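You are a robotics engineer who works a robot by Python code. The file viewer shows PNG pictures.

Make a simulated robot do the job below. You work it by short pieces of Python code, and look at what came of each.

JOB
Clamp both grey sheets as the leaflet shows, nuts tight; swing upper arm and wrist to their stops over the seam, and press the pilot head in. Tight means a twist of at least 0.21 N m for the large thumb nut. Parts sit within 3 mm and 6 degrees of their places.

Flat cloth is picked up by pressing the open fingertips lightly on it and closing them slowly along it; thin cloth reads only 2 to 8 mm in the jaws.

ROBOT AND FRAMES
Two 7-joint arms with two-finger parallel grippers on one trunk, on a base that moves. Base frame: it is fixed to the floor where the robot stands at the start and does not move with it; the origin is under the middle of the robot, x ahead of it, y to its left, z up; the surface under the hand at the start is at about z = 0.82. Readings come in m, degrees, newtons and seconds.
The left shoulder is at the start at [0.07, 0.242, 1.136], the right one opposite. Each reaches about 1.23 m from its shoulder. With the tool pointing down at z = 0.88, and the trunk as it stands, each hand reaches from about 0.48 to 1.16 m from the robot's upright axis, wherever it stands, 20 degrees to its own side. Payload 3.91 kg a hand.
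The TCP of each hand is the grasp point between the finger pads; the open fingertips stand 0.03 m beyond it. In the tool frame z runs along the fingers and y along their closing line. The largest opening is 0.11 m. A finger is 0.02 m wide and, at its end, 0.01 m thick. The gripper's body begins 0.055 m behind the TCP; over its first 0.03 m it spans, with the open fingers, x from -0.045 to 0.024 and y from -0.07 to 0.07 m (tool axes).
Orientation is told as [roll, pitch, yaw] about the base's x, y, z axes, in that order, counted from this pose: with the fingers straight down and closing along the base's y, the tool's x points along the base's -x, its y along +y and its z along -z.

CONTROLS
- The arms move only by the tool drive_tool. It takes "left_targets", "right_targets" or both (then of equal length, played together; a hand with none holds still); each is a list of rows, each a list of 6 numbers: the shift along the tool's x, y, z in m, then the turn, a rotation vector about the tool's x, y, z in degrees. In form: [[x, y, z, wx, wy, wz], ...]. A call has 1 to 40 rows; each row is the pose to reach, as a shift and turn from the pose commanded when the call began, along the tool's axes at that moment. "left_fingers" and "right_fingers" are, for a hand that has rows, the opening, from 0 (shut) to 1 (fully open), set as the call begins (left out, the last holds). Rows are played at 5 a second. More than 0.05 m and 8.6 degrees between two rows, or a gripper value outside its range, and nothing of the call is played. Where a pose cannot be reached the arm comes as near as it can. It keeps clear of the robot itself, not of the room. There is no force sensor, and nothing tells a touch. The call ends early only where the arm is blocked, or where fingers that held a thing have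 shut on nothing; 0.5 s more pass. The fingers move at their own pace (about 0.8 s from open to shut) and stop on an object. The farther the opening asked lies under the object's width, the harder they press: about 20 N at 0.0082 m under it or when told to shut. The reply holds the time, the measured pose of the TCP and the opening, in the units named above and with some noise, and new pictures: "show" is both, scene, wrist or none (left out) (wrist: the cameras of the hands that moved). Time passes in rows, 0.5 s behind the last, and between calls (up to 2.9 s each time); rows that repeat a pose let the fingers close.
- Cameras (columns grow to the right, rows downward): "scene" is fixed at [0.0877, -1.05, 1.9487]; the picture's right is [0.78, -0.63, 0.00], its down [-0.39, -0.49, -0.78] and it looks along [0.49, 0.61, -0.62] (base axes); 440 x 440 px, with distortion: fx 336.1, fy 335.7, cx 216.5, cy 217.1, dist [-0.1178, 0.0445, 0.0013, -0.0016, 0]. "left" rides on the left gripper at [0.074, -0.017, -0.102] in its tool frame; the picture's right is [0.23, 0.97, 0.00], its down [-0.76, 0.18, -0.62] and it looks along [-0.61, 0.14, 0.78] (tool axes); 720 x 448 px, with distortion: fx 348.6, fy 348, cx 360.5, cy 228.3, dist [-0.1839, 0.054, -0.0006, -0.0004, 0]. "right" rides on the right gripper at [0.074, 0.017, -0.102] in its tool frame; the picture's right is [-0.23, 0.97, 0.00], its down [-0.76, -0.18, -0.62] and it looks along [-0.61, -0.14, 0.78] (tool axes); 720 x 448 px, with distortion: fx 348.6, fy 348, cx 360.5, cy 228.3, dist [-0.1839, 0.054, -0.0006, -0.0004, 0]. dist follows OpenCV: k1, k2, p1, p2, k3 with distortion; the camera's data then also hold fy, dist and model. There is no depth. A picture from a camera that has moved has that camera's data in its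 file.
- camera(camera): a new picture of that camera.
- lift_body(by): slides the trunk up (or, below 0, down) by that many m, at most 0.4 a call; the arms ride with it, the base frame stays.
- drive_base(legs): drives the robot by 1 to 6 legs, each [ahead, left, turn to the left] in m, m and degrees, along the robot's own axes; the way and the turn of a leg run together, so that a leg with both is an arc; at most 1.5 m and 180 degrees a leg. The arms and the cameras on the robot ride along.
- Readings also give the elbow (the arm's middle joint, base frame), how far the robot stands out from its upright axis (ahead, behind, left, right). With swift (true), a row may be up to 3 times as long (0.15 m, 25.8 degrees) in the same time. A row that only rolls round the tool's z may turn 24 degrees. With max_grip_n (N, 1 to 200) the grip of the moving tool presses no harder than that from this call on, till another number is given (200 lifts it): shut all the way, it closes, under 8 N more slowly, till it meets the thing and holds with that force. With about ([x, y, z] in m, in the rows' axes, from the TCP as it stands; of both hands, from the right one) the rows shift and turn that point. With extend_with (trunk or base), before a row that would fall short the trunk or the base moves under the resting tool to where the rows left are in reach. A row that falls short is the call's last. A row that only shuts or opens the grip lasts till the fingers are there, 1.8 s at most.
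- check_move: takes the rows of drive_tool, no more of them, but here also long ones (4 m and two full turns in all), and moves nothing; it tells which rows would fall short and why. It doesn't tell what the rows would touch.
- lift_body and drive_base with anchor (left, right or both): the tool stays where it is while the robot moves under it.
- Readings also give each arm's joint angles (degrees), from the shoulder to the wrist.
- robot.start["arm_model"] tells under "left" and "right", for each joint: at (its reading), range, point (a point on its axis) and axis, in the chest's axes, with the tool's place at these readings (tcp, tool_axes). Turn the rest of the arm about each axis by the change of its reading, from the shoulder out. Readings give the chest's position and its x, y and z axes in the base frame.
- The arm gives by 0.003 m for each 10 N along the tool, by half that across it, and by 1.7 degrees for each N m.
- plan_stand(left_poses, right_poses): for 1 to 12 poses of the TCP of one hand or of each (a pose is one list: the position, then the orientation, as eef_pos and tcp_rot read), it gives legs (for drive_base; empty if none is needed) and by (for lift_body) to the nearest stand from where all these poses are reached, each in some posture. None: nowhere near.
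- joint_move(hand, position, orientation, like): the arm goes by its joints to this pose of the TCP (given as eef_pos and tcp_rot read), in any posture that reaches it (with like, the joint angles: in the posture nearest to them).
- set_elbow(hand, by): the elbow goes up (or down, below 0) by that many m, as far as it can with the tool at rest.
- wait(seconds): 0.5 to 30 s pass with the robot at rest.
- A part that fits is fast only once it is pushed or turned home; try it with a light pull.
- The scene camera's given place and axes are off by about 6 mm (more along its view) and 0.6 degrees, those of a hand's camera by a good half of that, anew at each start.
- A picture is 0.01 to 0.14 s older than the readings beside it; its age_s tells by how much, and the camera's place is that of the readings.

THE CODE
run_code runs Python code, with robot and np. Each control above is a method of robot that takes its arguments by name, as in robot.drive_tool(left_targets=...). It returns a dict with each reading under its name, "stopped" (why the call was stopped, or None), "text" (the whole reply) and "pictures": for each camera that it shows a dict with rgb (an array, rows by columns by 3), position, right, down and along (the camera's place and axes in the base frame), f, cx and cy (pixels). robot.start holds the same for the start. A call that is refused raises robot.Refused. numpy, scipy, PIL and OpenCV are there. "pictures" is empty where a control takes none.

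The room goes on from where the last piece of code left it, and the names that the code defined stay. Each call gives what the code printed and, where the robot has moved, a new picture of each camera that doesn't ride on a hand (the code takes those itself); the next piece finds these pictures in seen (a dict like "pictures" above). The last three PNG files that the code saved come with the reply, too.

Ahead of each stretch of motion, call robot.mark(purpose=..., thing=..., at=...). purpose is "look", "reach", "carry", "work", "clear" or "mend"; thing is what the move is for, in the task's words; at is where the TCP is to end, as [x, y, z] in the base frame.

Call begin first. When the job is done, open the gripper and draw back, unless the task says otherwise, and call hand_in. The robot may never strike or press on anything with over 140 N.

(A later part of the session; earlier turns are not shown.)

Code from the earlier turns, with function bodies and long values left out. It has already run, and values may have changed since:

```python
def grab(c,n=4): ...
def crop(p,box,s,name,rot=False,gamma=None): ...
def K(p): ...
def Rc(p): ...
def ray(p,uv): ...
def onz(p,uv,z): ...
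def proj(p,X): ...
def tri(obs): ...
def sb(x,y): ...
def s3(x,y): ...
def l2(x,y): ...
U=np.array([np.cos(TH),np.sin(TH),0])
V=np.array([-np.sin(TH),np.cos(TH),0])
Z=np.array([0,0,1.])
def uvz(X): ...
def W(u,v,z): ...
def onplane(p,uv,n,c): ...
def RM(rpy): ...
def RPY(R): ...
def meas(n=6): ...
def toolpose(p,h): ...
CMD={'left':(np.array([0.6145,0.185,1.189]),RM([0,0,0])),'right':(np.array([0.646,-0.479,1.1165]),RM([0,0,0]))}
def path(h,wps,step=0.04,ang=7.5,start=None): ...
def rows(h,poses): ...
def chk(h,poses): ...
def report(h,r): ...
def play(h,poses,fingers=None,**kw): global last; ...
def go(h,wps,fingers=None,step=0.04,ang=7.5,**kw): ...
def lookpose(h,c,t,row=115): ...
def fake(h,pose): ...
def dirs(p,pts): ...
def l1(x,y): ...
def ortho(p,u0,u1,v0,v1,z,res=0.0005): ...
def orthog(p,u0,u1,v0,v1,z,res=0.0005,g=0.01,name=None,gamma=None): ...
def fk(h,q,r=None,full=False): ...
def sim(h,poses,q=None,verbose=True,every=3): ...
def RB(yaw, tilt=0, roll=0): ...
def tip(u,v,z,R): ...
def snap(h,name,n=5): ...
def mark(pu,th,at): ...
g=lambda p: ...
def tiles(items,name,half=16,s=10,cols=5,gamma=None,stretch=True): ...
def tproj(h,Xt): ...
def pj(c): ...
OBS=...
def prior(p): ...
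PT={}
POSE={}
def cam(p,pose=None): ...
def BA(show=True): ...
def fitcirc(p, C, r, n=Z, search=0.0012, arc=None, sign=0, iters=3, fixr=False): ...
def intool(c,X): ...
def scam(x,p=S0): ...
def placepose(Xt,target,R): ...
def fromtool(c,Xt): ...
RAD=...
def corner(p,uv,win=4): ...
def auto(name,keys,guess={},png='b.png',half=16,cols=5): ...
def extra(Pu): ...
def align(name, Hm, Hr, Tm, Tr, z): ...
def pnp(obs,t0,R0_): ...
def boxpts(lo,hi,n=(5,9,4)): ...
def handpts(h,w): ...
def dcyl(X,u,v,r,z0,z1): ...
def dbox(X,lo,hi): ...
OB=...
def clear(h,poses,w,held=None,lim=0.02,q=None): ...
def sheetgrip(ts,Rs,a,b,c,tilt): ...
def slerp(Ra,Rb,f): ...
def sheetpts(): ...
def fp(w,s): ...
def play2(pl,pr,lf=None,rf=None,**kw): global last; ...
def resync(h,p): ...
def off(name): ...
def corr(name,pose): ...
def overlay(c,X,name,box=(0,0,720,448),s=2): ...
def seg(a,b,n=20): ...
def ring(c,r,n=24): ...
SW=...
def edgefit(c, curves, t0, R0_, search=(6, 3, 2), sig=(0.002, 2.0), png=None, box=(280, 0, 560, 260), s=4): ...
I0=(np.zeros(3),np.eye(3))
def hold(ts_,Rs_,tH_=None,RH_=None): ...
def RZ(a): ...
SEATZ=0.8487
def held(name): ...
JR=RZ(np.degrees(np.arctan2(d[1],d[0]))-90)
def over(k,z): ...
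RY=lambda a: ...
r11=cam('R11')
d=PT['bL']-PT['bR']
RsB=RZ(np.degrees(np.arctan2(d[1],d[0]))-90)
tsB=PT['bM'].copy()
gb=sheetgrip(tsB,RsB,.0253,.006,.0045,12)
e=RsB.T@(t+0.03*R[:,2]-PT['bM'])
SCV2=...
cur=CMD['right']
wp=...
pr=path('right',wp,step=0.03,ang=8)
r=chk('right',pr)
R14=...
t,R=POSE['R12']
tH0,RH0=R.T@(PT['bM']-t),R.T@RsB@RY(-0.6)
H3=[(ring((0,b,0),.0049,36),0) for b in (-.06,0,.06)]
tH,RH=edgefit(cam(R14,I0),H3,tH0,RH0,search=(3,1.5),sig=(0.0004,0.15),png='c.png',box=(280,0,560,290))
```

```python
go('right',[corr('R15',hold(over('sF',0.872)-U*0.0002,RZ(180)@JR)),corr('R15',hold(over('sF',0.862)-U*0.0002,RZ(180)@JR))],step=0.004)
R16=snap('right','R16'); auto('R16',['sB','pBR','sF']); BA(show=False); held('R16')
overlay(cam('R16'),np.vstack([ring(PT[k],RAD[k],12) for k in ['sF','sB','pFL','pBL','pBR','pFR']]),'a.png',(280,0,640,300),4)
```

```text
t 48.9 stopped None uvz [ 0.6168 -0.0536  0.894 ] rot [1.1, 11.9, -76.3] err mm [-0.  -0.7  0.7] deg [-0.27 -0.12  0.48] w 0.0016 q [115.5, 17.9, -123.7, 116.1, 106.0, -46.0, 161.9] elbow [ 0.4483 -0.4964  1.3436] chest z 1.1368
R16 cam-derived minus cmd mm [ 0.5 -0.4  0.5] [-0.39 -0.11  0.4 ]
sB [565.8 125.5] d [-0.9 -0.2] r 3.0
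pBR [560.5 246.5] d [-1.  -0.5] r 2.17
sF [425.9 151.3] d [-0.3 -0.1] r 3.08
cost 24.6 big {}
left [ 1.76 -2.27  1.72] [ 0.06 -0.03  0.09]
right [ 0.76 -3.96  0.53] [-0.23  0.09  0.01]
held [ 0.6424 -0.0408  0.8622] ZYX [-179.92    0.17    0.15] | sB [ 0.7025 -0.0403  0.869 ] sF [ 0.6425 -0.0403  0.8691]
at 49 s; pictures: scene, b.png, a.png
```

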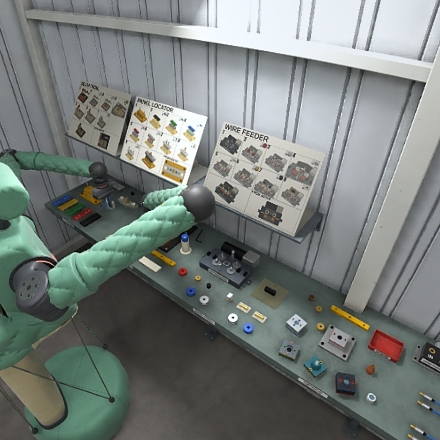

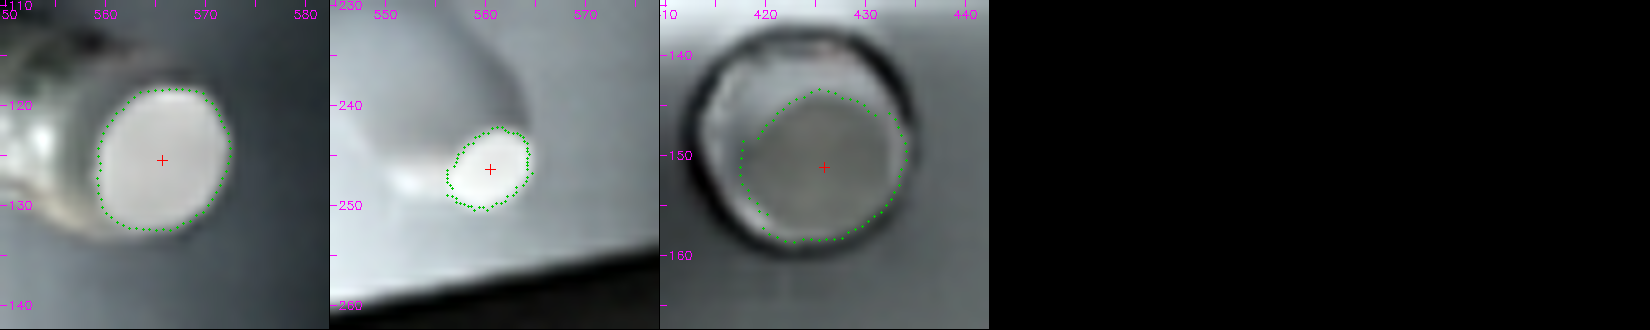

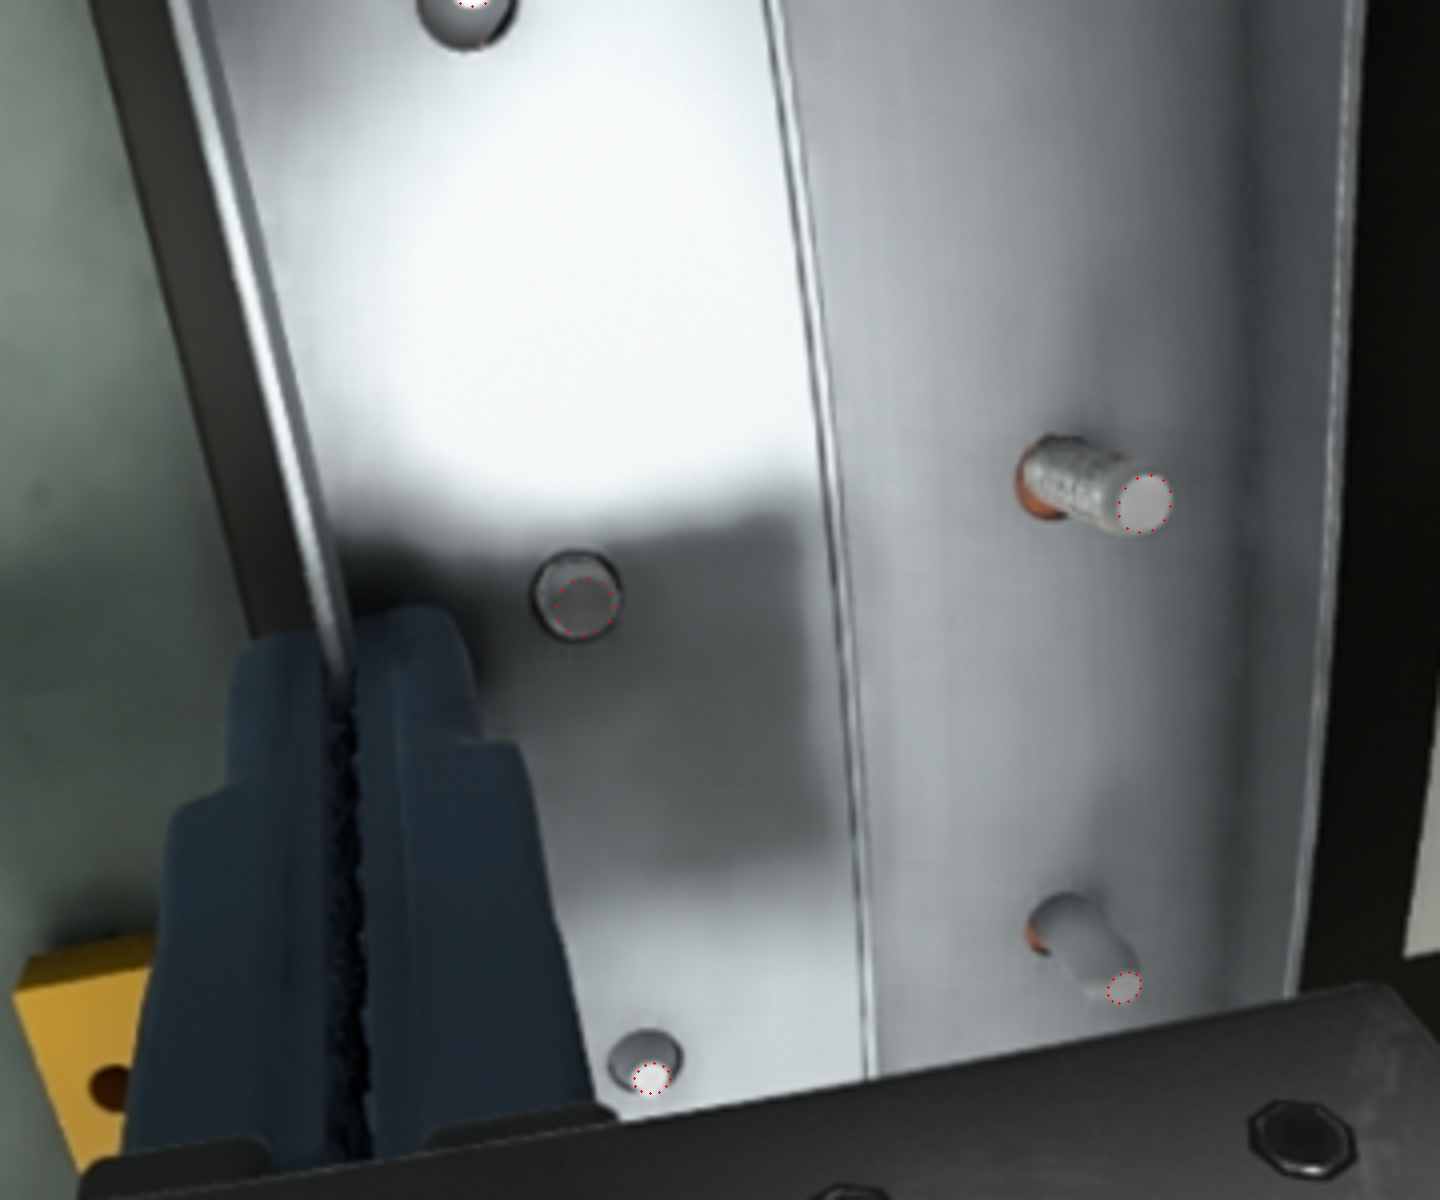

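```python
r16=cam('R16')
C,r_,e=fitcirc(r16,over('sB',SEATZ),0.005,arc=(130,270),fixr=True); print('rear hole',uvz(C-over('sB',SEATZ))*1000)
edgefit(cam('R10'),[(seg((-.0297,-.06,0),(-.0297,.085,0),30),0)],over('sB',SEATZ),JR,search=(2,1.5),sig=(0.001,0.1))
go('right',[corr('R16',hold(over('sF',0.8605)-U*0.0005,RZ(180)@JR)),corr('R16',hold(over('sF',0.856)-U*0.0005,RZ(180)@JR))],step=0.002)
R17=snap('right','R17'); auto('R17',['sB','pBR','sF']); BA(show=False); held('R17')
edgefit(cam(R17,I0),SCV2[2:],tH,RH,search=(2,1.5),sig=(0.001,0.5))
overlay(cam('R17'),np.vstack([ring(PT[k],RAD[k],12) for k in ['sF','sB','pFL','pBL','pBR','pFR']]),'a.png',(280,0,640,300),4)
```

```text
rear hole [-0.5577 -0.7162  0.    ]
edgefit n 28 rms 0.23 shift [-0.2 -0.   0.1] [0.01 0.   0.02]
t 50.0 stopped None uvz [ 0.6165 -0.0534  0.8882] rot [0.7, 12.2, -77.0] err mm [-0.1 -1.   1.1] deg [-0.17  0.14 -0.06] w 0.0016 q [115.3, 17.5, -124.3, 116.0, 106.1, -45.1, 162.2] elbow [ 0.4528 -0.4924  1.3441] chest z 1.1371
R17 cam-derived minus cmd mm [ 0.1 -0.1 -0.1] [-0.31  0.15  0.06]
sB [575.5 128. ] d [-0.5 -0.5] r 3.03
pBR [569.7 253.1] d [-0.2 -0.6] r 2.04
sF [429.  156.1] d [-0.9  0. ] r 2.7
cost 25.1 big {}
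left [ 1.76 -2.28  1.72] [ 0.06 -0.03  0.08]
right [ 0.76 -3.93  0.51] [-0.23  0.08  0.02]
held [ 0.642  -0.0406  0.8553] ZYX [179.54  -0.21  -0.11] | sB [ 0.7025 -0.0402  0.869 ] sF [ 0.6425 -0.0403  0.8691]
edgefit n 43 rms 0.45 shift [-0.1  0.3  0.9] [ 0.26 -0.37 -0.25]
at 50 s; pictures: scene, b.png, a.png
```

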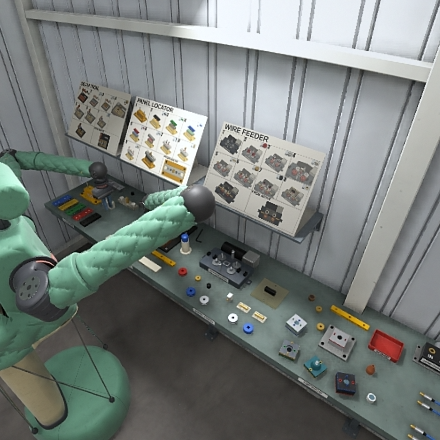

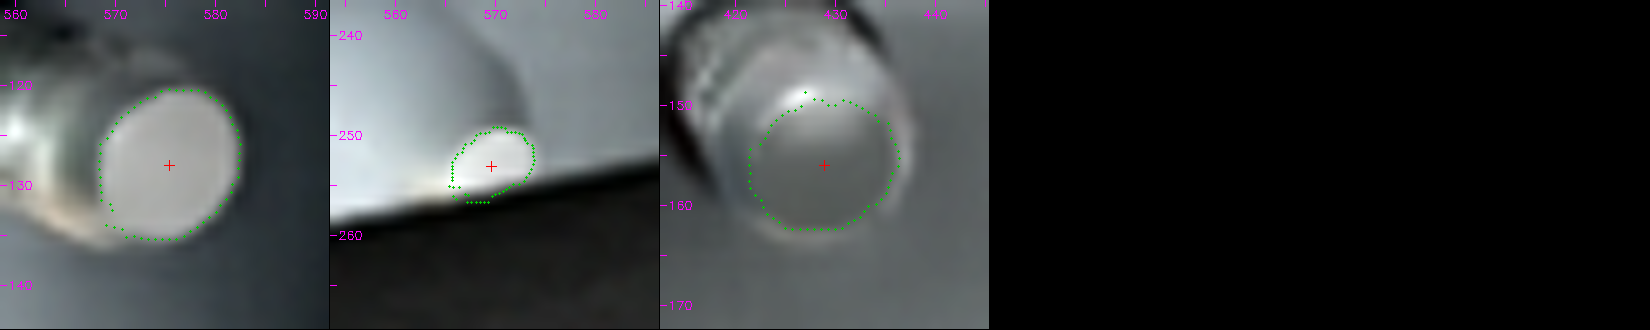

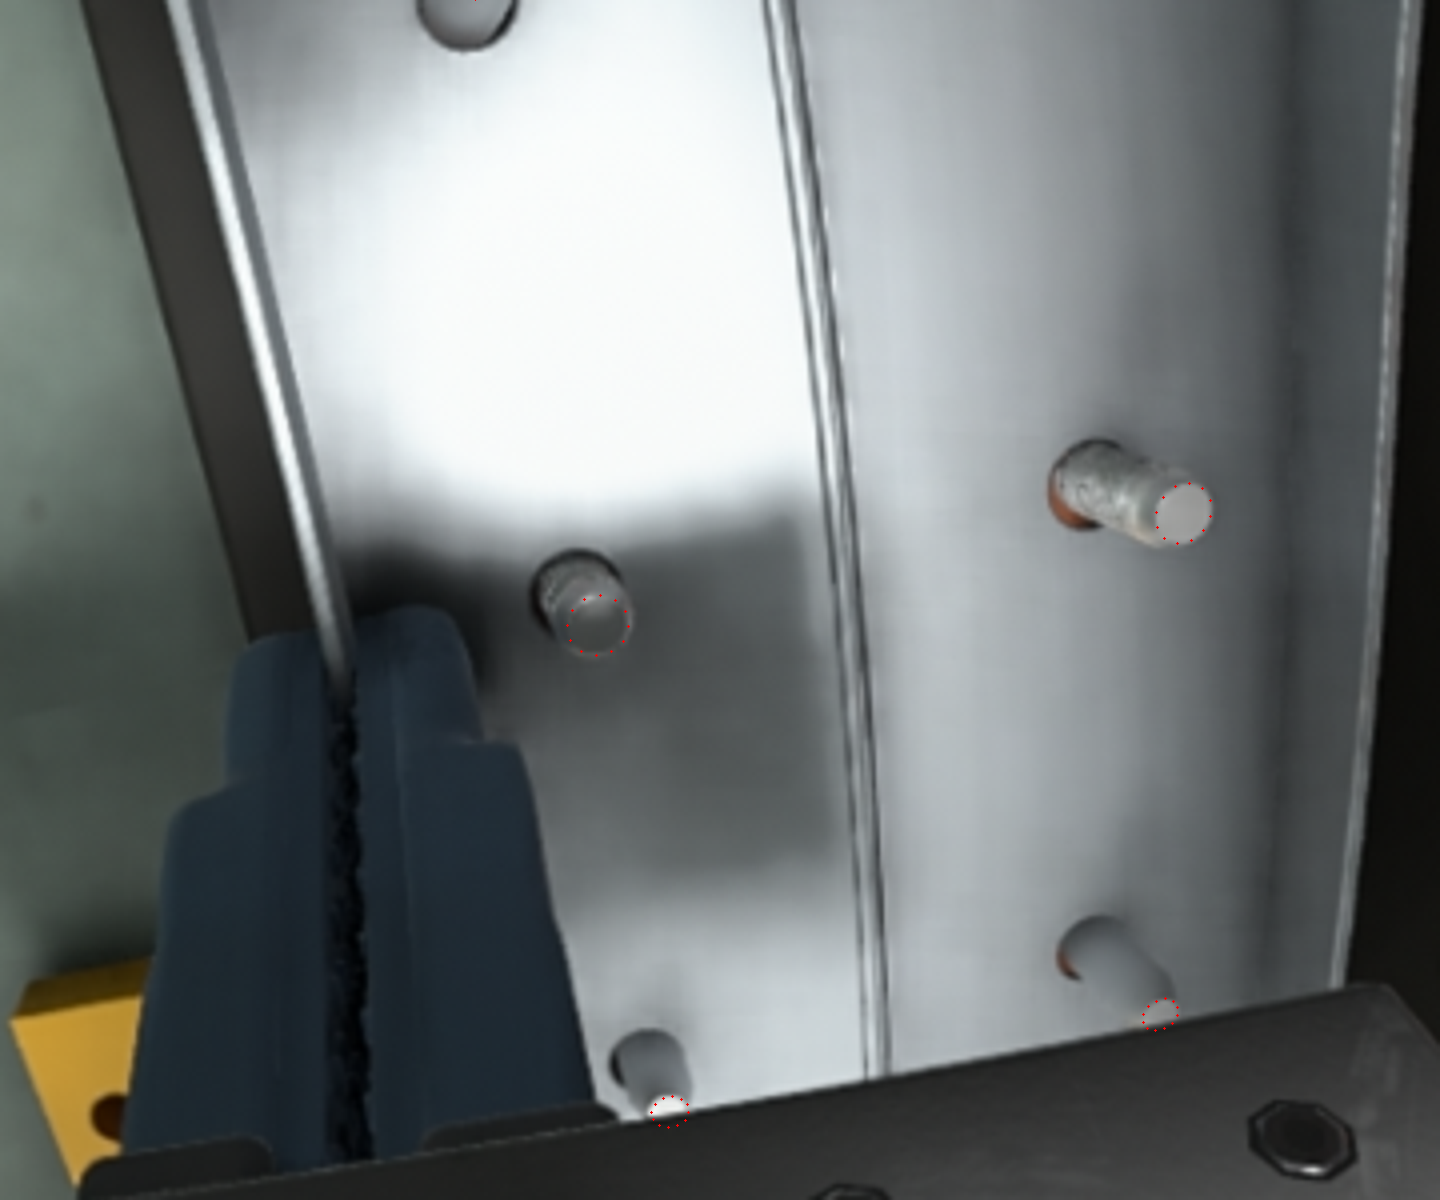

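```python
del OBS['R17']['sF'],OBS['R17']['pBR']
go('right',[corr('R17',hold(over('sF',SEATZ)-U*0.0003,RZ(179.8)@JR))],step=0.0035)
R18=snap('right','R18'); auto('R18',['sB','sF']); BA(show=False); a,b=held('R18')
r11=cam('R11'); print('bar edges',[uvz(onz(r11,l2(*q),0.8303))[0] for q in [(446,0),(533,0),(515,235),(594,220)]])
if a[2]<0.8502:
    cur=CMD['right']; d=PT['yL']-PT['yR']; RsY=RZ(np.degrees(np.arctan2(d[1],d[0]))+90)
    mark('clear','second grey sheet',cur[0]+Z*0.028)
    play('right',[cur],fingers=0.13)
    R19=snap('right','R19')
    go('right',[(cur[0]+Z*0.028,cur[1],0.014)])
    R20=snap('right','R20'); auto('R20',['sB','sF','pBR']); BA(show=False)
    overlay(cam('R20'),np.vstack([over('sB',SEATZ)+SW@JR.T,over('sF',SEATZ)+SW@(RZ(180)@JR).T]),'a.png',(280,0,680,300),4)
    gy=sheetgrip(PT['yM'],RsY,0,.003,-0.0055,12); hy=(gy[0]+Z*0.025,gy[1])
    mark('reach','yellow clamp bar',gy[0])
    go('right',[(gy[0]+W(0.008,0.02,0.05),gy[1]),hy],fingers=0.36,step=0.035)
    R21=snap('right','R21'); crop(R21,(0,0,720,448),2,'c.png')
```

```text
t 50.6 stopped None uvz [ 0.6157 -0.0523  0.8819] rot [1.0, 12.4, -76.8] err mm [-1.  -0.1  1.5] deg [ 0.15  0.13 -0.18] w 0.0016 q [114.9, 17.4, -124.7, 116.0, 105.2, -44.5, 162.5] elbow [ 0.4543 -0.4915  1.3394] chest z 1.1371
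R18 cam-derived minus cmd mm [-1.1 -0.2  1.1] [ 0.05  0.1  -0.17]
sB [583.7 131.7] d [-1.2 -1.2] r 3.05
sF [431.7 160.2] d [-2.3 -1.1] r 2.92
cost 25.4 big {}
left [ 1.74 -2.27  1.75] [ 0.06 -0.03  0.09]
right [ 0.73 -3.9   0.56] [-0.23  0.08  0.01]
held [ 0.6419 -0.0404  0.8491] ZYX [179.73   0.06  -0.28] | sB [ 0.7025 -0.0402  0.869 ] sF [ 0.6425 -0.0403  0.869 ]
bar edges [np.float64(0.5768305436587077), np.float64(0.5555690081151965), np.float64(0.5775887413827079), np.float64(0.5555297769888566)]
t 51.1 stopped None uvz [ 0.6161 -0.0523  0.8817] rot [1.0, 12.3, -76.8] err mm [-0.6 -0.1  1.3] deg [ 0.05  0.11 -0.18] w 0.0148 q [114.9, 17.4, -124.7, 115.9, 105.2, -44.6, 162.4] elbow [ 0.4543 -0.4915  1.3394] chest z 1.1371
R19 cam-derived minus cmd mm [ 0.2  0.4 -0.4] [-0.14  0.09 -0.03]
t 52.0 stopped None uvz [ 0.6164 -0.0523  0.9091] rot [1.0, 12.2, -76.6] err mm [-0.3 -0.1  0.7] deg [-0.05  0.08  0.02] w 0.0149 q [116.2, 18.3, -122.8, 116.2, 107.3, -46.7, 161.5] elbow [ 0.448  -0.4976  1.3512] chest z 1.1364
R20 cam-derived minus cmd mm [-0.2  0.7  0.6] [-0.15  0.1  -0.04]
sB [551.  121.7] d [-0.1  0.1] r 3.06
sF [421.9 146. ] d [-0.7  0.4] r 2.94
pBR [549.6 234.8] d [0.  0.2] r 2.23
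cost 25.8 big {}
left [ 1.74 -2.27  1.73] [ 0.06 -0.03  0.09]
right [ 0.73 -3.87  0.56] [-0.23  0.07  0.02]
t 53.5 stopped None uvz [ 0.5667 -0.1801  0.8801] rot [-0.1, 12.0, -76.4] err mm [ 0.5 -0.1  0.7] deg [-0.02  0.1   0.29] w 0.0399 q [117.7, 31.5, -129.9, 124.5, 103.1, -46.1, 155.4] elbow [ 0.3747 -0.6028  1.3354] chest z 1.1366
R21 cam-derived minus cmd mm [0.2 1.8 0.1] [-0.13  0.15  0.21]
at 54 s; pictures: scene, b.png, a.png, c.png
```

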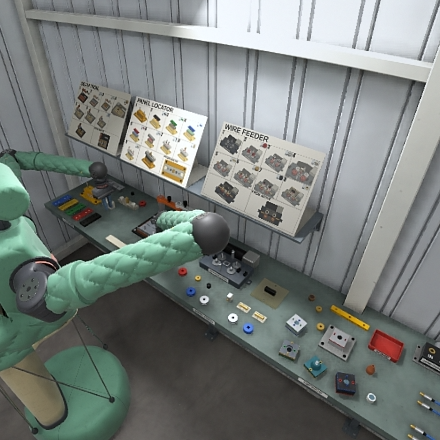

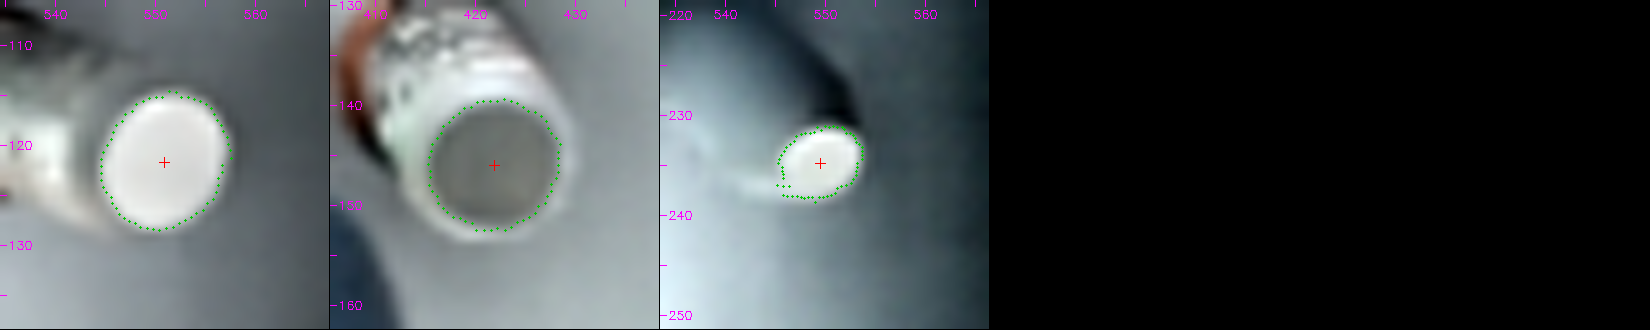

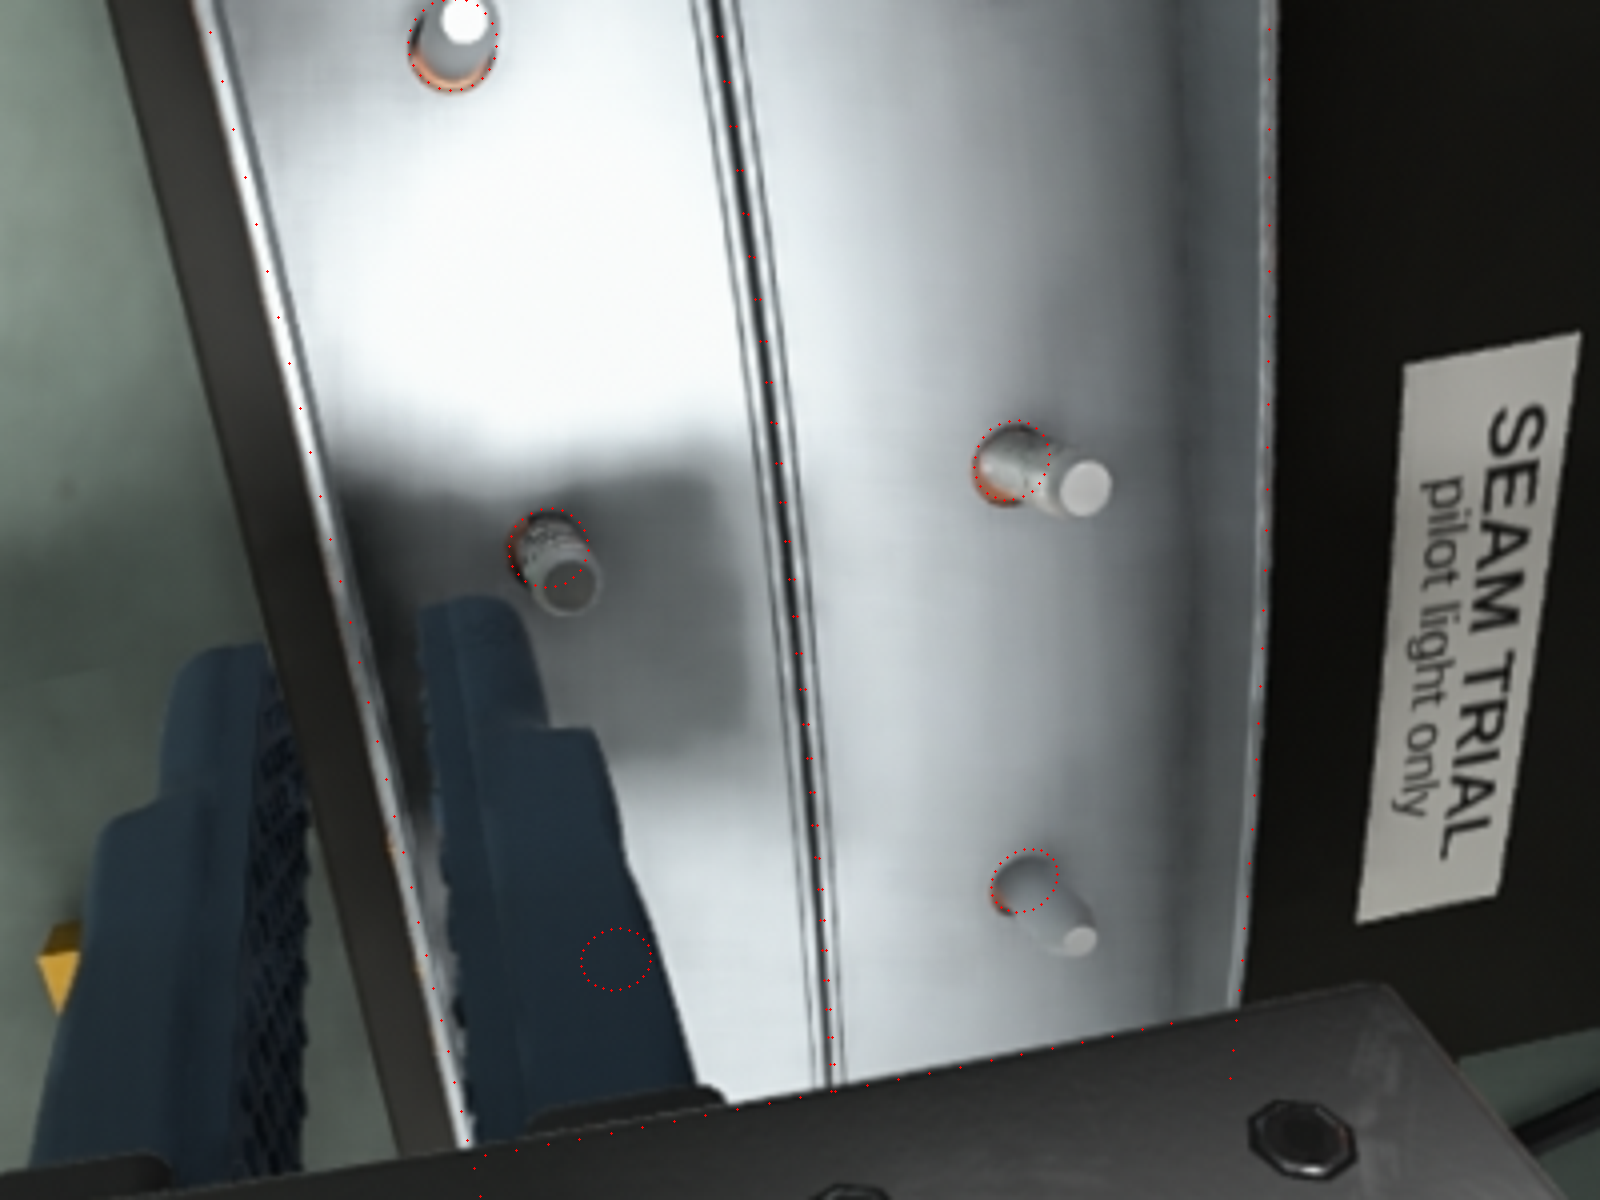

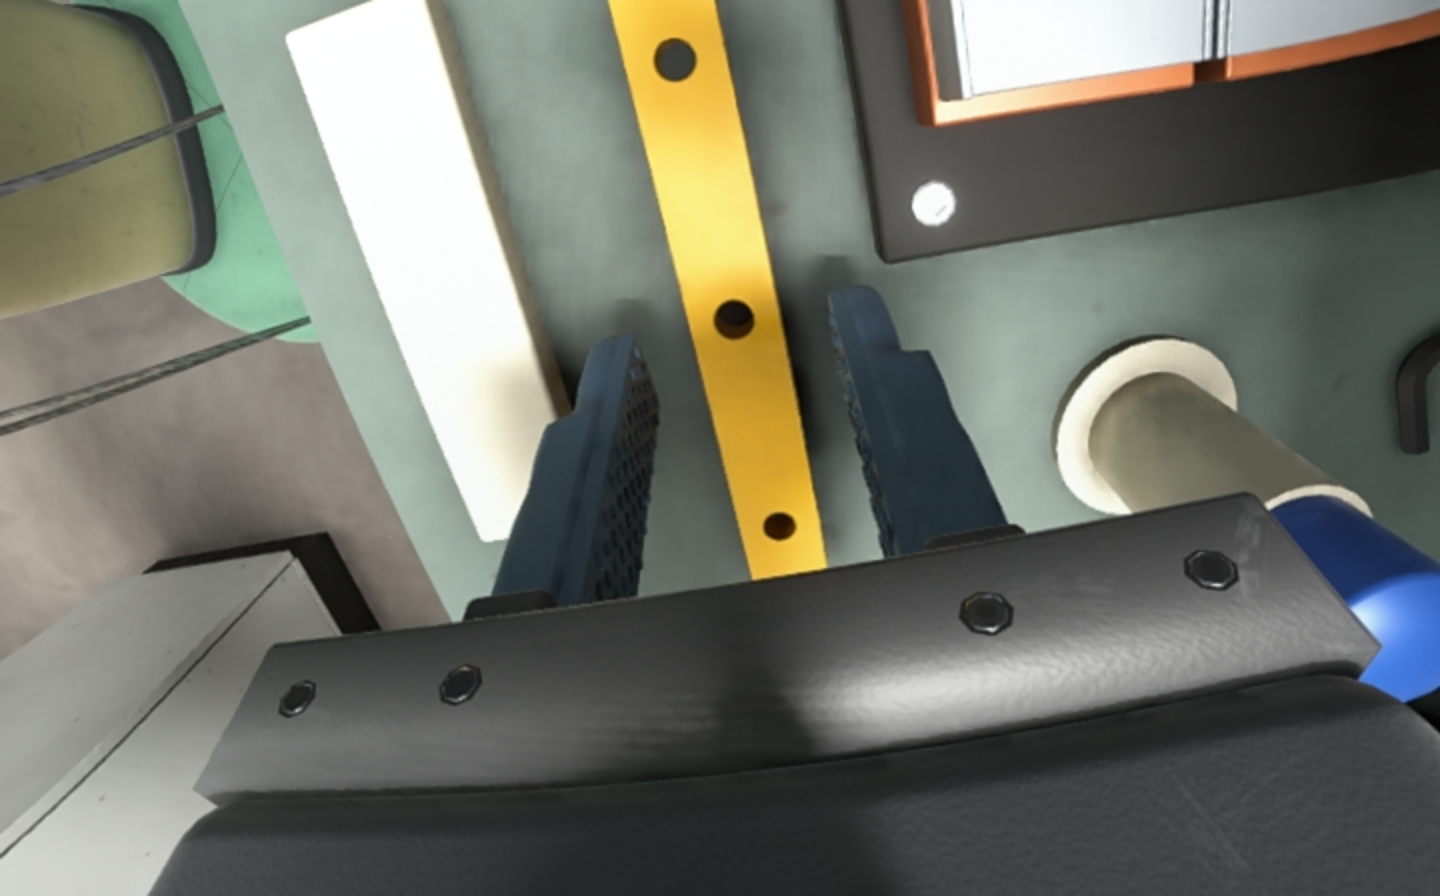

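```python
auto('R21',['yL','yM','yR','FR','cFR']); BA(show=['yM'])
print('cabinet',uvz(onz(cam('R21'),l2(292,551),0.05)),uvz(onz(cam('R21'),l2(146,573),0.05)))
last=robot.set_elbow(hand='right',by=-0.27); report('right',last)
R22=snap('right','R22'); auto('R22',['yL','yM','yR','FR']); BA(show=False)
d=PT['yL']-PT['yR']; RsY=RZ(np.degrees(np.arctan2(d[1],d[0]))+90)
gy=sheetgrip(PT['yM'],RsY,0,.002,-0.0055,12)
go('right',[corr('R22',gy)],step=0.011,fingers=0.32)
R23=snap('right','R23'); auto('R23',['yL','yM','yR','FR']); BA(show=False)
t,R=POSE['R23']; e=RsY.T@(t+0.03*R[:,2]-PT['yM']); print('tip in bar',e)
H3Y=[(ring((0,b,0),.0047,36),0) for b in (-.06,0,.06)]
if abs(e[0])<0.0025 and -0.008<e[2]<-0.0035:
    play('right',[CMD['right']],fingers=0)
    R24=snap('right','R24')
    tH0,RH0=R.T@(PT['yM']-t),R.T@RsY; tH0[1]=0
    tH,RH=edgefit(cam(R24,I0),H3Y,tH0,RH0,search=(4,2,1.5),sig=(0.0005,0.2),png='c.png',box=(240,0,520,290))
```

```text
yL [336.9  29.5] d [-2.7  2.2] r 4.58
yM [366.5 159.5] d [-2.7  1.7] r 4.88
yR [389.3 262.8] d [-2.3  1.3] r 4.56
FR [466.2 101.6] d [-2.6  1. ] r 4.78
cFR [467.2  61.6] d [-2.2  0.5]
cost 28.4 big {}
left [ 1.73 -2.33  1.69] [ 0.06 -0.01  0.09]
right [ 0.66 -3.74  0.38] [-0.18  0.03 -0.  ]
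finger [0.1048 0.2721]
L0 [-0.1  0.3 -0.1] [ 0.04  0.05 -0.01] true-cmd [-0.4  0.6 -0.1]
L2 [-0.7  0.5 -0.1] [0.05 0.11 0.02] true-cmd [-3.1 -0.2  0.8]
L3 [-0.6  0.3 -0.2] [ 0.01  0.02 -0.05] true-cmd [ 0.1  1.5 -0.5]
L4 [-0.8  0.3  0.1] [-0.02  0.01 -0.09] true-cmd [-1.7  3.3  0.8]
L6 [-0.5  1.  -0.1] [ 0.08 -0.07  0.01] true-cmd [-1.6  4.   0.2]
L8 [-0.6 -0.1  0.2] [-0.03  0.01 -0.05] true-cmd [-2.8  0.9  1. ]
L9 [-0.1 -0.1  1. ] [-0.01  0.03  0.05] true-cmd [-0.1 -0.1  1. ]
R2 [-0.7  0.4 -0.4] [-0.01  0.   -0.11] true-cmd [ 0.8 -0.1 -1.6]
R3 [ 0.  -0.5 -0.2] [-0.01 -0.01  0.02] true-cmd [0.6 0.2 2.2]
R4 [-0.1 -0.4  0.1] [-0.04 -0.03 -0.02] true-cmd [-0.1 -1.4  2.2]
R5 [-0.  -0.6  0.4] [-0.03 -0.01 -0.02] true-cmd [-0.4 -0.1  2.1]
R6 [ 0.1  0.3 -0.7] [-0.09 -0.06  0.09] true-cmd [-0.2  0.8  0.5]
R7 [ 0.6 -0.1 -0.2] [ 0.04 -0.02 -0.07] true-cmd [-0.6  0.4  0.6]
R8 [ 0.6  0.5 -0. ] [0.05 0.04 0.11] true-cmd [-0.9  0.6  1.3]
R9 [ 0.4 -0.2 -0.2] [ 0.   -0.01  0.01] true-cmd [-1.1  0.9  1.4]
R10 [-0.  -0.4 -0.3] [-0.    0.    0.01] true-cmd [-0.8  0.4  1. ]
R11 [ 0.3 -0.2  0.7] [-0.    0.02  0.01] true-cmd [-1.1 -0.4  2.2]
R12 [-0.2 -0.2  0.2] [-0.   -0.02 -0.02] true-cmd [-0.8 -0.3  0.4]
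R14 [ 0.  -0.  -0.1] [-0.01  0.    0.02] true-cmd [-1.4  0.1  0.4]
R15 [ 0.7 -0.2 -0.2] [ 0.01 -0.    0.01] true-cmd [0.2 0.1 0.7]
R16 [-0.1  0.1  0.6] [-0.01 -0.04  0.05] true-cmd [ 0.1 -0.3  1.1]
R17 [ 0.1 -0.1  0.1] [ 0. -0. -0.] true-cmd [ 0.1 -0.6  0.5]
R18 [ 0.6 -0.6 -0.3] [-0.01  0.02 -0.01] true-cmd [-0.2 -0.7  0.8]
R20 [ 0.2 -0.  -0.4] [-0.01  0.01 -0.05] true-cmd [0.  0.2 0.2]
R21 [0.9 0.2 0.2] [ 0.04 -0.03 -0.02] true-cmd [1.2 0.9 0.5]
yM [ 0.5657 -0.1709  0.8312] [0.4 0.3 0.6]
cabinet [-0.3884 -0.6242  0.05  ] [-0.7761 -0.6203  0.05  ]
t 55.8 stopped None uvz [ 0.5678 -0.1802  0.8799] rot [-0.2, 12.0, -76.5] err mm [ 1.7 -0.3  0.5] deg [-0.05  0.19  0.21] w 0.0399 q [81.9, 41.9, -88.9, 124.5, 86.7, -78.6, 158.5] elbow [ 0.3487 -0.6732  1.0757] chest z 1.1364
R22 cam-derived minus cmd mm [1.3 0.4 0.2] [-0.13  0.08  0.26]
yL [336.8  28.2] d [0.3 0.8] r 4.56
yM [366.4 158.2] d [0.1 0.2] r 4.85
yR [389.1 261.9] d [-0.   0.1] r 4.53
FR [466.  100.1] d [-0.3  0.2] r 4.79
cost 28.7 big {}
left [ 1.73 -2.34  1.68] [ 0.07 -0.    0.09]
right [ 0.65 -3.76  0.34] [-0.17  0.03 -0.  ]
t 56.7 stopped None uvz [ 0.5654 -0.1814  0.8554] rot [0.0, 12.2, -76.9] err mm [ 0.9 -2.   1.1] deg [ 0.16  0.15 -0.02] w 0.0347 q [80.1, 42.0, -89.9, 124.3, 84.2, -77.1, 158.7] elbow [ 0.3463 -0.675   1.0623] chest z 1.1363
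R23 cam-derived minus cmd mm [ 0.7  0.6 -0.4] [0.08 0.07 0.03]
yL [331.3  21.9] d [-2.   1.1] r 4.56
yM [367.5 173.6] d [-1.6  0.3] r 4.91
yR [394.  288.9] d [-1.3  0.3] r 4.71
FR [483.7 105.7] d [-2.4  0.1] r 4.79
cost 29.8 big {}
left [ 1.73 -2.34  1.66] [ 0.07 -0.    0.1 ]
right [ 0.62 -3.74  0.27] [-0.15  0.02  0.01]
tip in bar [-0.0002  0.0026 -0.0056]
t 57.8 stopped None uvz [ 0.5651 -0.181   0.8552] rot [0.1, 11.9, -77.0] err mm [ 0.6 -1.6  0.9] deg [-0.11 -0.01 -0.14] w 0.0217 q [80.2, 41.9, -90.0, 124.4, 84.0, -77.4, 159.0] elbow [ 0.3494 -0.6723  1.0619] chest z 1.1363
R24 cam-derived minus cmd mm [1.5 1.4 1.4] [-0.23 -0.03 -0.05]
edgefit n 91 rms 0.41 shift [ 0.6 -0.1  0.2] [ 0.   -0.02  0.04]
at 58 s; pictures: scene, b.png, c.png
```

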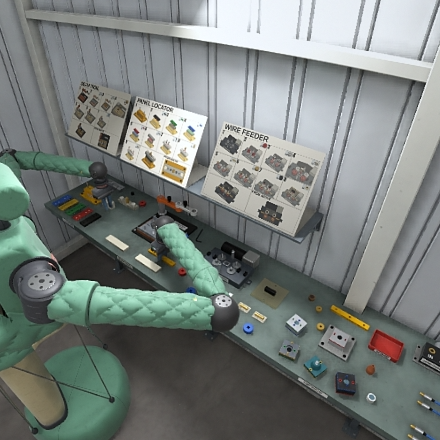

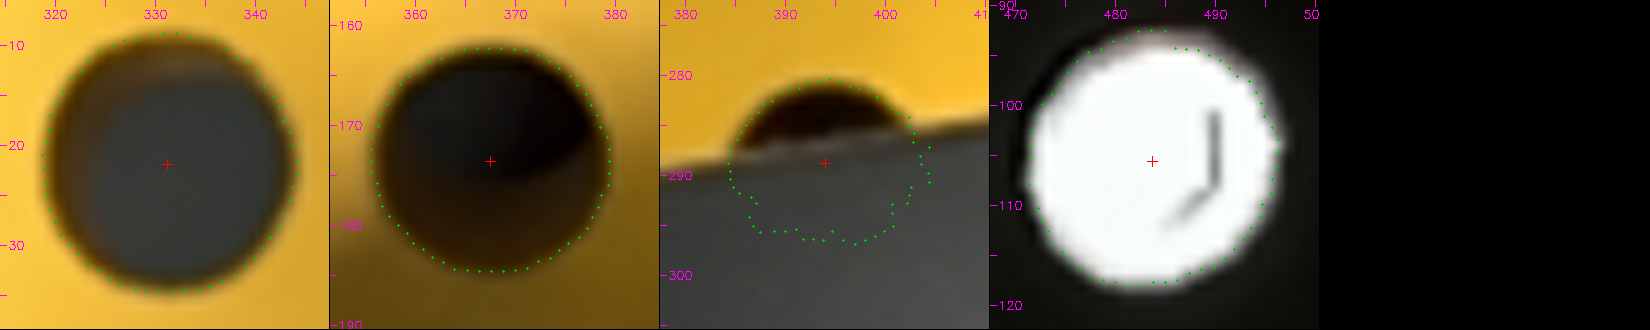

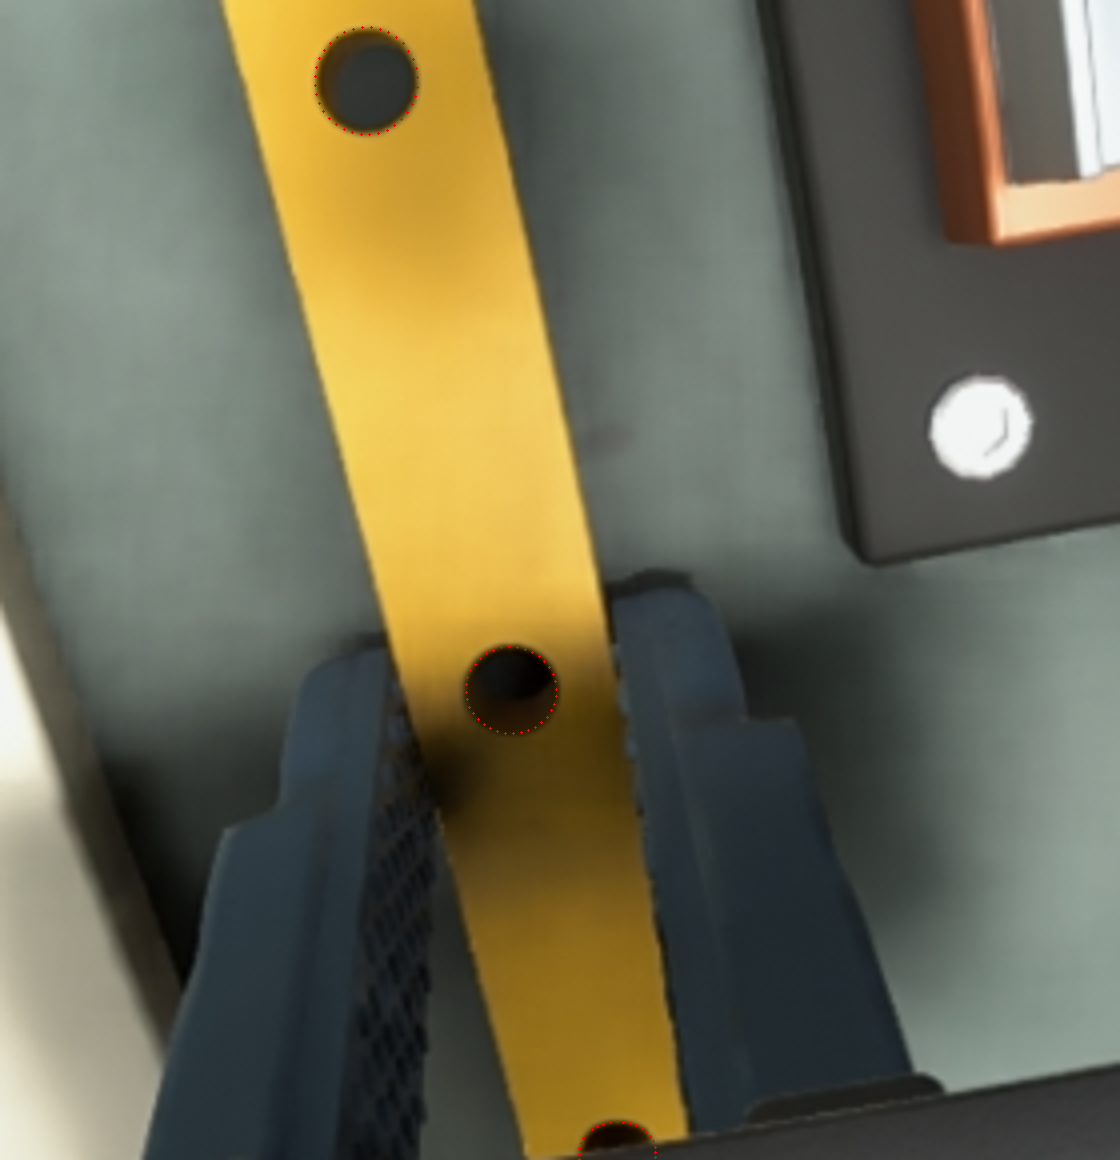

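```python
del OBS['R23']['yR']
_BA=BA
import io,contextlib
def BA(show=False):
    with contextlib.redirect_stdout(io.StringIO()) as f: _BA(False)
    print(f.getvalue().split('\n')[0])
    for k in (show or []): print(k,uvz(PT[k]))
OB['flF']=(dbox,((.615,-.131,.84),(.619,.05,.865)))
BARP=boxpts((-.011,-.08,-.0105),(.011,.08,0),(5,33,2)); BARZ=SEATZ+0.010
cur=CMD['right']; RJ=RZ(180)@JR
wp=[(cur[0]+Z*0.025+V*0.004,cur[1],0.013),hold(W(0.578,-0.125,0.889),RJ),hold(over('sB',0.889)-U*0.02,RJ)]
pr=path('right',wp,step=0.03); clear('right',pr[1:],0.022,held=tH+BARP@RH.T)
mark('carry','yellow clamp bar',hold(over('sB',BARZ),RJ)[0])
play('right',pr)
R25=snap('right','R25'); crop(R25,(0,0,720,448),2,'a.png')
H2Y=[(ring((0,-.06,0),.0046,36),0),(ring((0,0,0),.0049,36),0)]
tH,RH=edgefit(cam(R25,I0),H2Y,tH,RH,search=(3,1.5),sig=(0.0004,0.2))
auto('R25',['sB','sF','pBL','pFL']); BA(); held('R25');
```

```text
clear: held-sF 10@5, held-sB 11@7, held-pFR 11@5, held-pFL 12@6, held-pBR 13@7, held-pBL 13@7, held-flF 14@4, fing-pFR 14@4, fing-sB 15@7, fing-flF 16@5, fing-sF 18@6, forearm-shelf 20@7, neck-shelf 20@7 | n 8 q [ 84.  23. -87. 106.  89. -80. 158.] elbow [ 0.466 -0.541  1.088]
t 60.1 stopped None uvz [ 0.6799 -0.0484  0.9143] rot [0.1, 11.9, -77.0] err mm [-2.6  1.3  1.5] deg [-0.29 -0.08 -0.23] w 0.0217 q [85.0, 23.7, -87.3, 107.2, 89.3, -80.5, 160.0] elbow [ 0.4634 -0.5472  1.0932] chest z 1.1337
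R25 cam-derived minus cmd mm [-1.6  1.4  0.7] [-0.39 -0.07 -0.2 ]
edgefit n 70 rms 0.33 shift [-0.   0.1 -0.2] [ 0.03  0.01 -0.13]
sB [414.  151.8] d [-0.5  0.4] r 3.05
sF [291.3 177.7] d [-0.8  0.3] r 3.02
pBL [387.7  15.2] d [-0.5 -0.4] r 2.21
pFL [253.   51.3] d [-1.4 -0.2] r 2.23
cost 30.1 big {}
held [ 0.6811 -0.0394  0.8894] ZYX [179.98   0.     0.29] | sB [ 0.7024 -0.0402  0.869 ] sF [ 0.6424 -0.0403  0.8691]
at 60 s; pictures: scene, a.png, b.png
```

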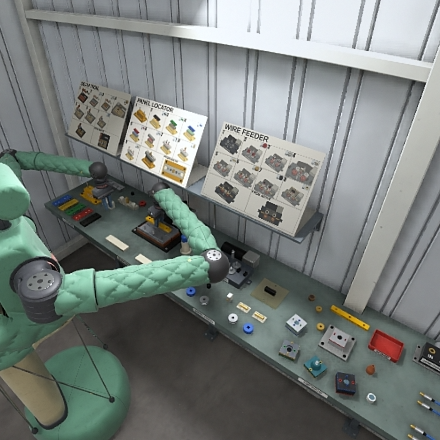

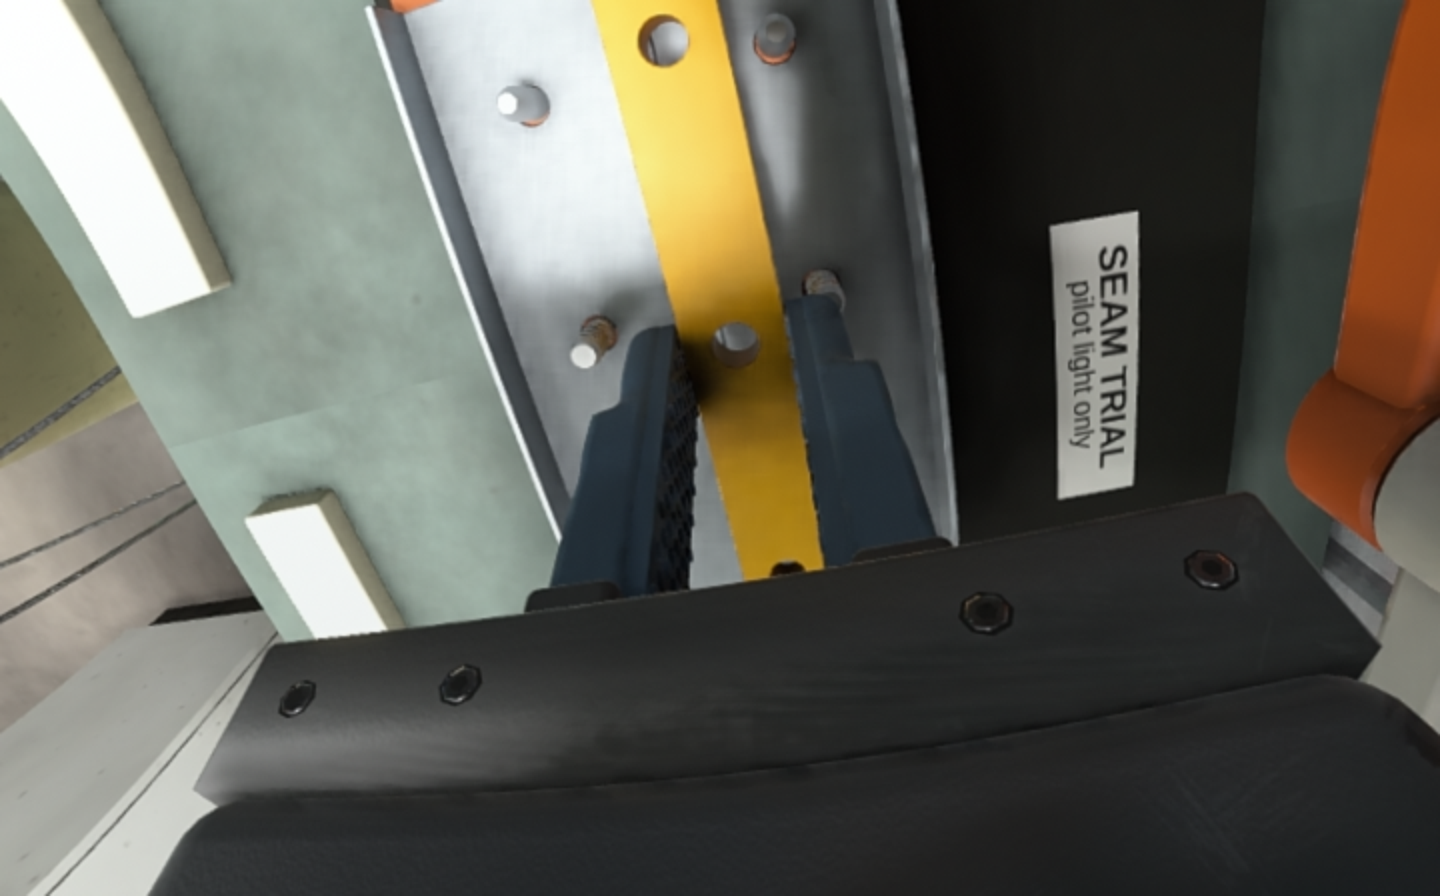

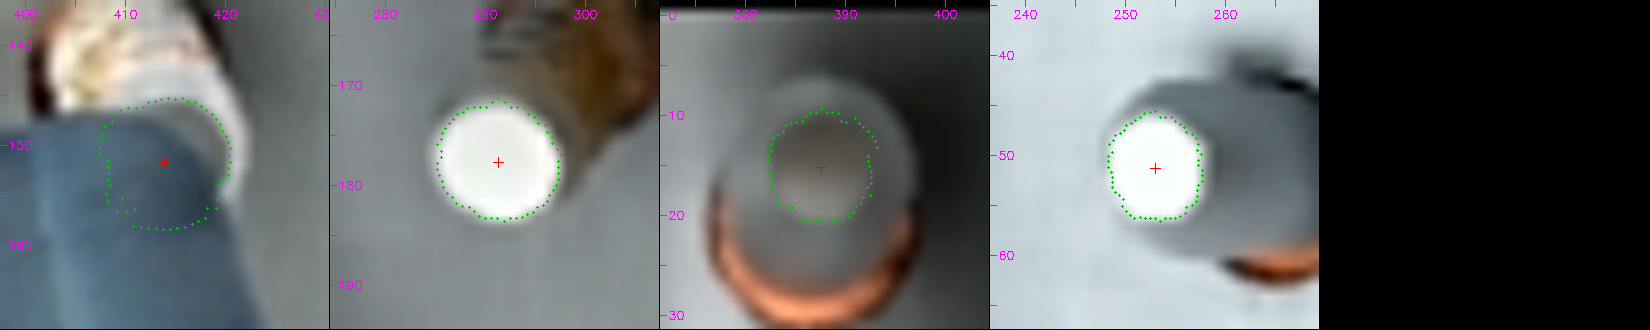

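```python
del OBS['R25']['sB']
PINS=lambda:np.vstack([ring(PT[k],RAD[k],12) for k in ['sF','sB','pFL','pBL','pBR','pFR']])
go('right',[corr('R25',hold(over('sB',0.8825),RJ))],step=0.009)
R26=snap('right','R26'); auto('R26',['sF','pFL']); BA(); a,b=held('R26')
if np.linalg.norm((a-PT['sB'])[:2])<0.003:
    go('right',[corr('R26',hold(over('sB',0.881),RJ)),corr('R26',hold(over('sB',0.873),RJ))],step=0.003)
    R27=snap('right','R27'); auto('R27',['sF','pFL']); BA(); a,b=held('R27')
    edgefit(cam(R27,I0),H2Y,tH,RH,search=(3,1.5),sig=(0.001,0.5))
    overlay(cam('R27'),PINS(),'a.png',(160,0,520,300),4)
```

```text
t 61.1 stopped None uvz [ 0.7017 -0.0503  0.9078] rot [0.1, 12.4, -76.9] err mm [-2.2  0.5  2. ] deg [-0.09 -0.03 -0.15] w 0.0217 q [84.3, 23.0, -87.0, 104.1, 89.4, -80.1, 157.5] elbow [ 0.4691 -0.5434  1.0836] chest z 1.1335
R26 cam-derived minus cmd mm [-1.9  1.2  1.5] [-0.14  0.07 -0.21]
sF [247.  188.3] d [-0.5 -0.6] r 3.04
pFL [204.5  62.6] d [-0.8 -0.5] r 2.3
cost 30.2 big {}
held [ 0.7024 -0.0408  0.8837] ZYX [179.99  -0.03  -0.2 ] | sB [ 0.7024 -0.0402  0.869 ] sF [ 0.6424 -0.0403  0.869 ]
t 62.3 stopped None uvz [ 0.7027 -0.0496  0.8967] rot [0.0, 12.0, -76.7] err mm [-1.1  0.5  1.5] deg [-0.31  0.05  0.06] w 0.0217 q [83.8, 22.6, -87.6, 103.8, 88.6, -80.0, 157.3] elbow [ 0.4669 -0.5403  1.0817] chest z 1.1335
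R27 cam-derived minus cmd mm [-1.   2.6  0.8] [-0.43  0.14 -0.05]
sF [238.2 198.9] d [-0.5 -0.4] r 3.04
pFL [191.6  66.1] d [-0.7 -0.1] r 2.27
cost 30.4 big {}
held [ 0.7032 -0.0396  0.8726] ZYX [-179.85   -0.11    0.18] | sB [ 0.7024 -0.0402  0.869 ] sF [ 0.6424 -0.0403  0.869 ]
edgefit n 72 rms 0.27 shift [ 0.  -0.1  0.1] [-0.01 -0.25  0.15]
at 62 s; pictures: scene, b.png, a.png
```

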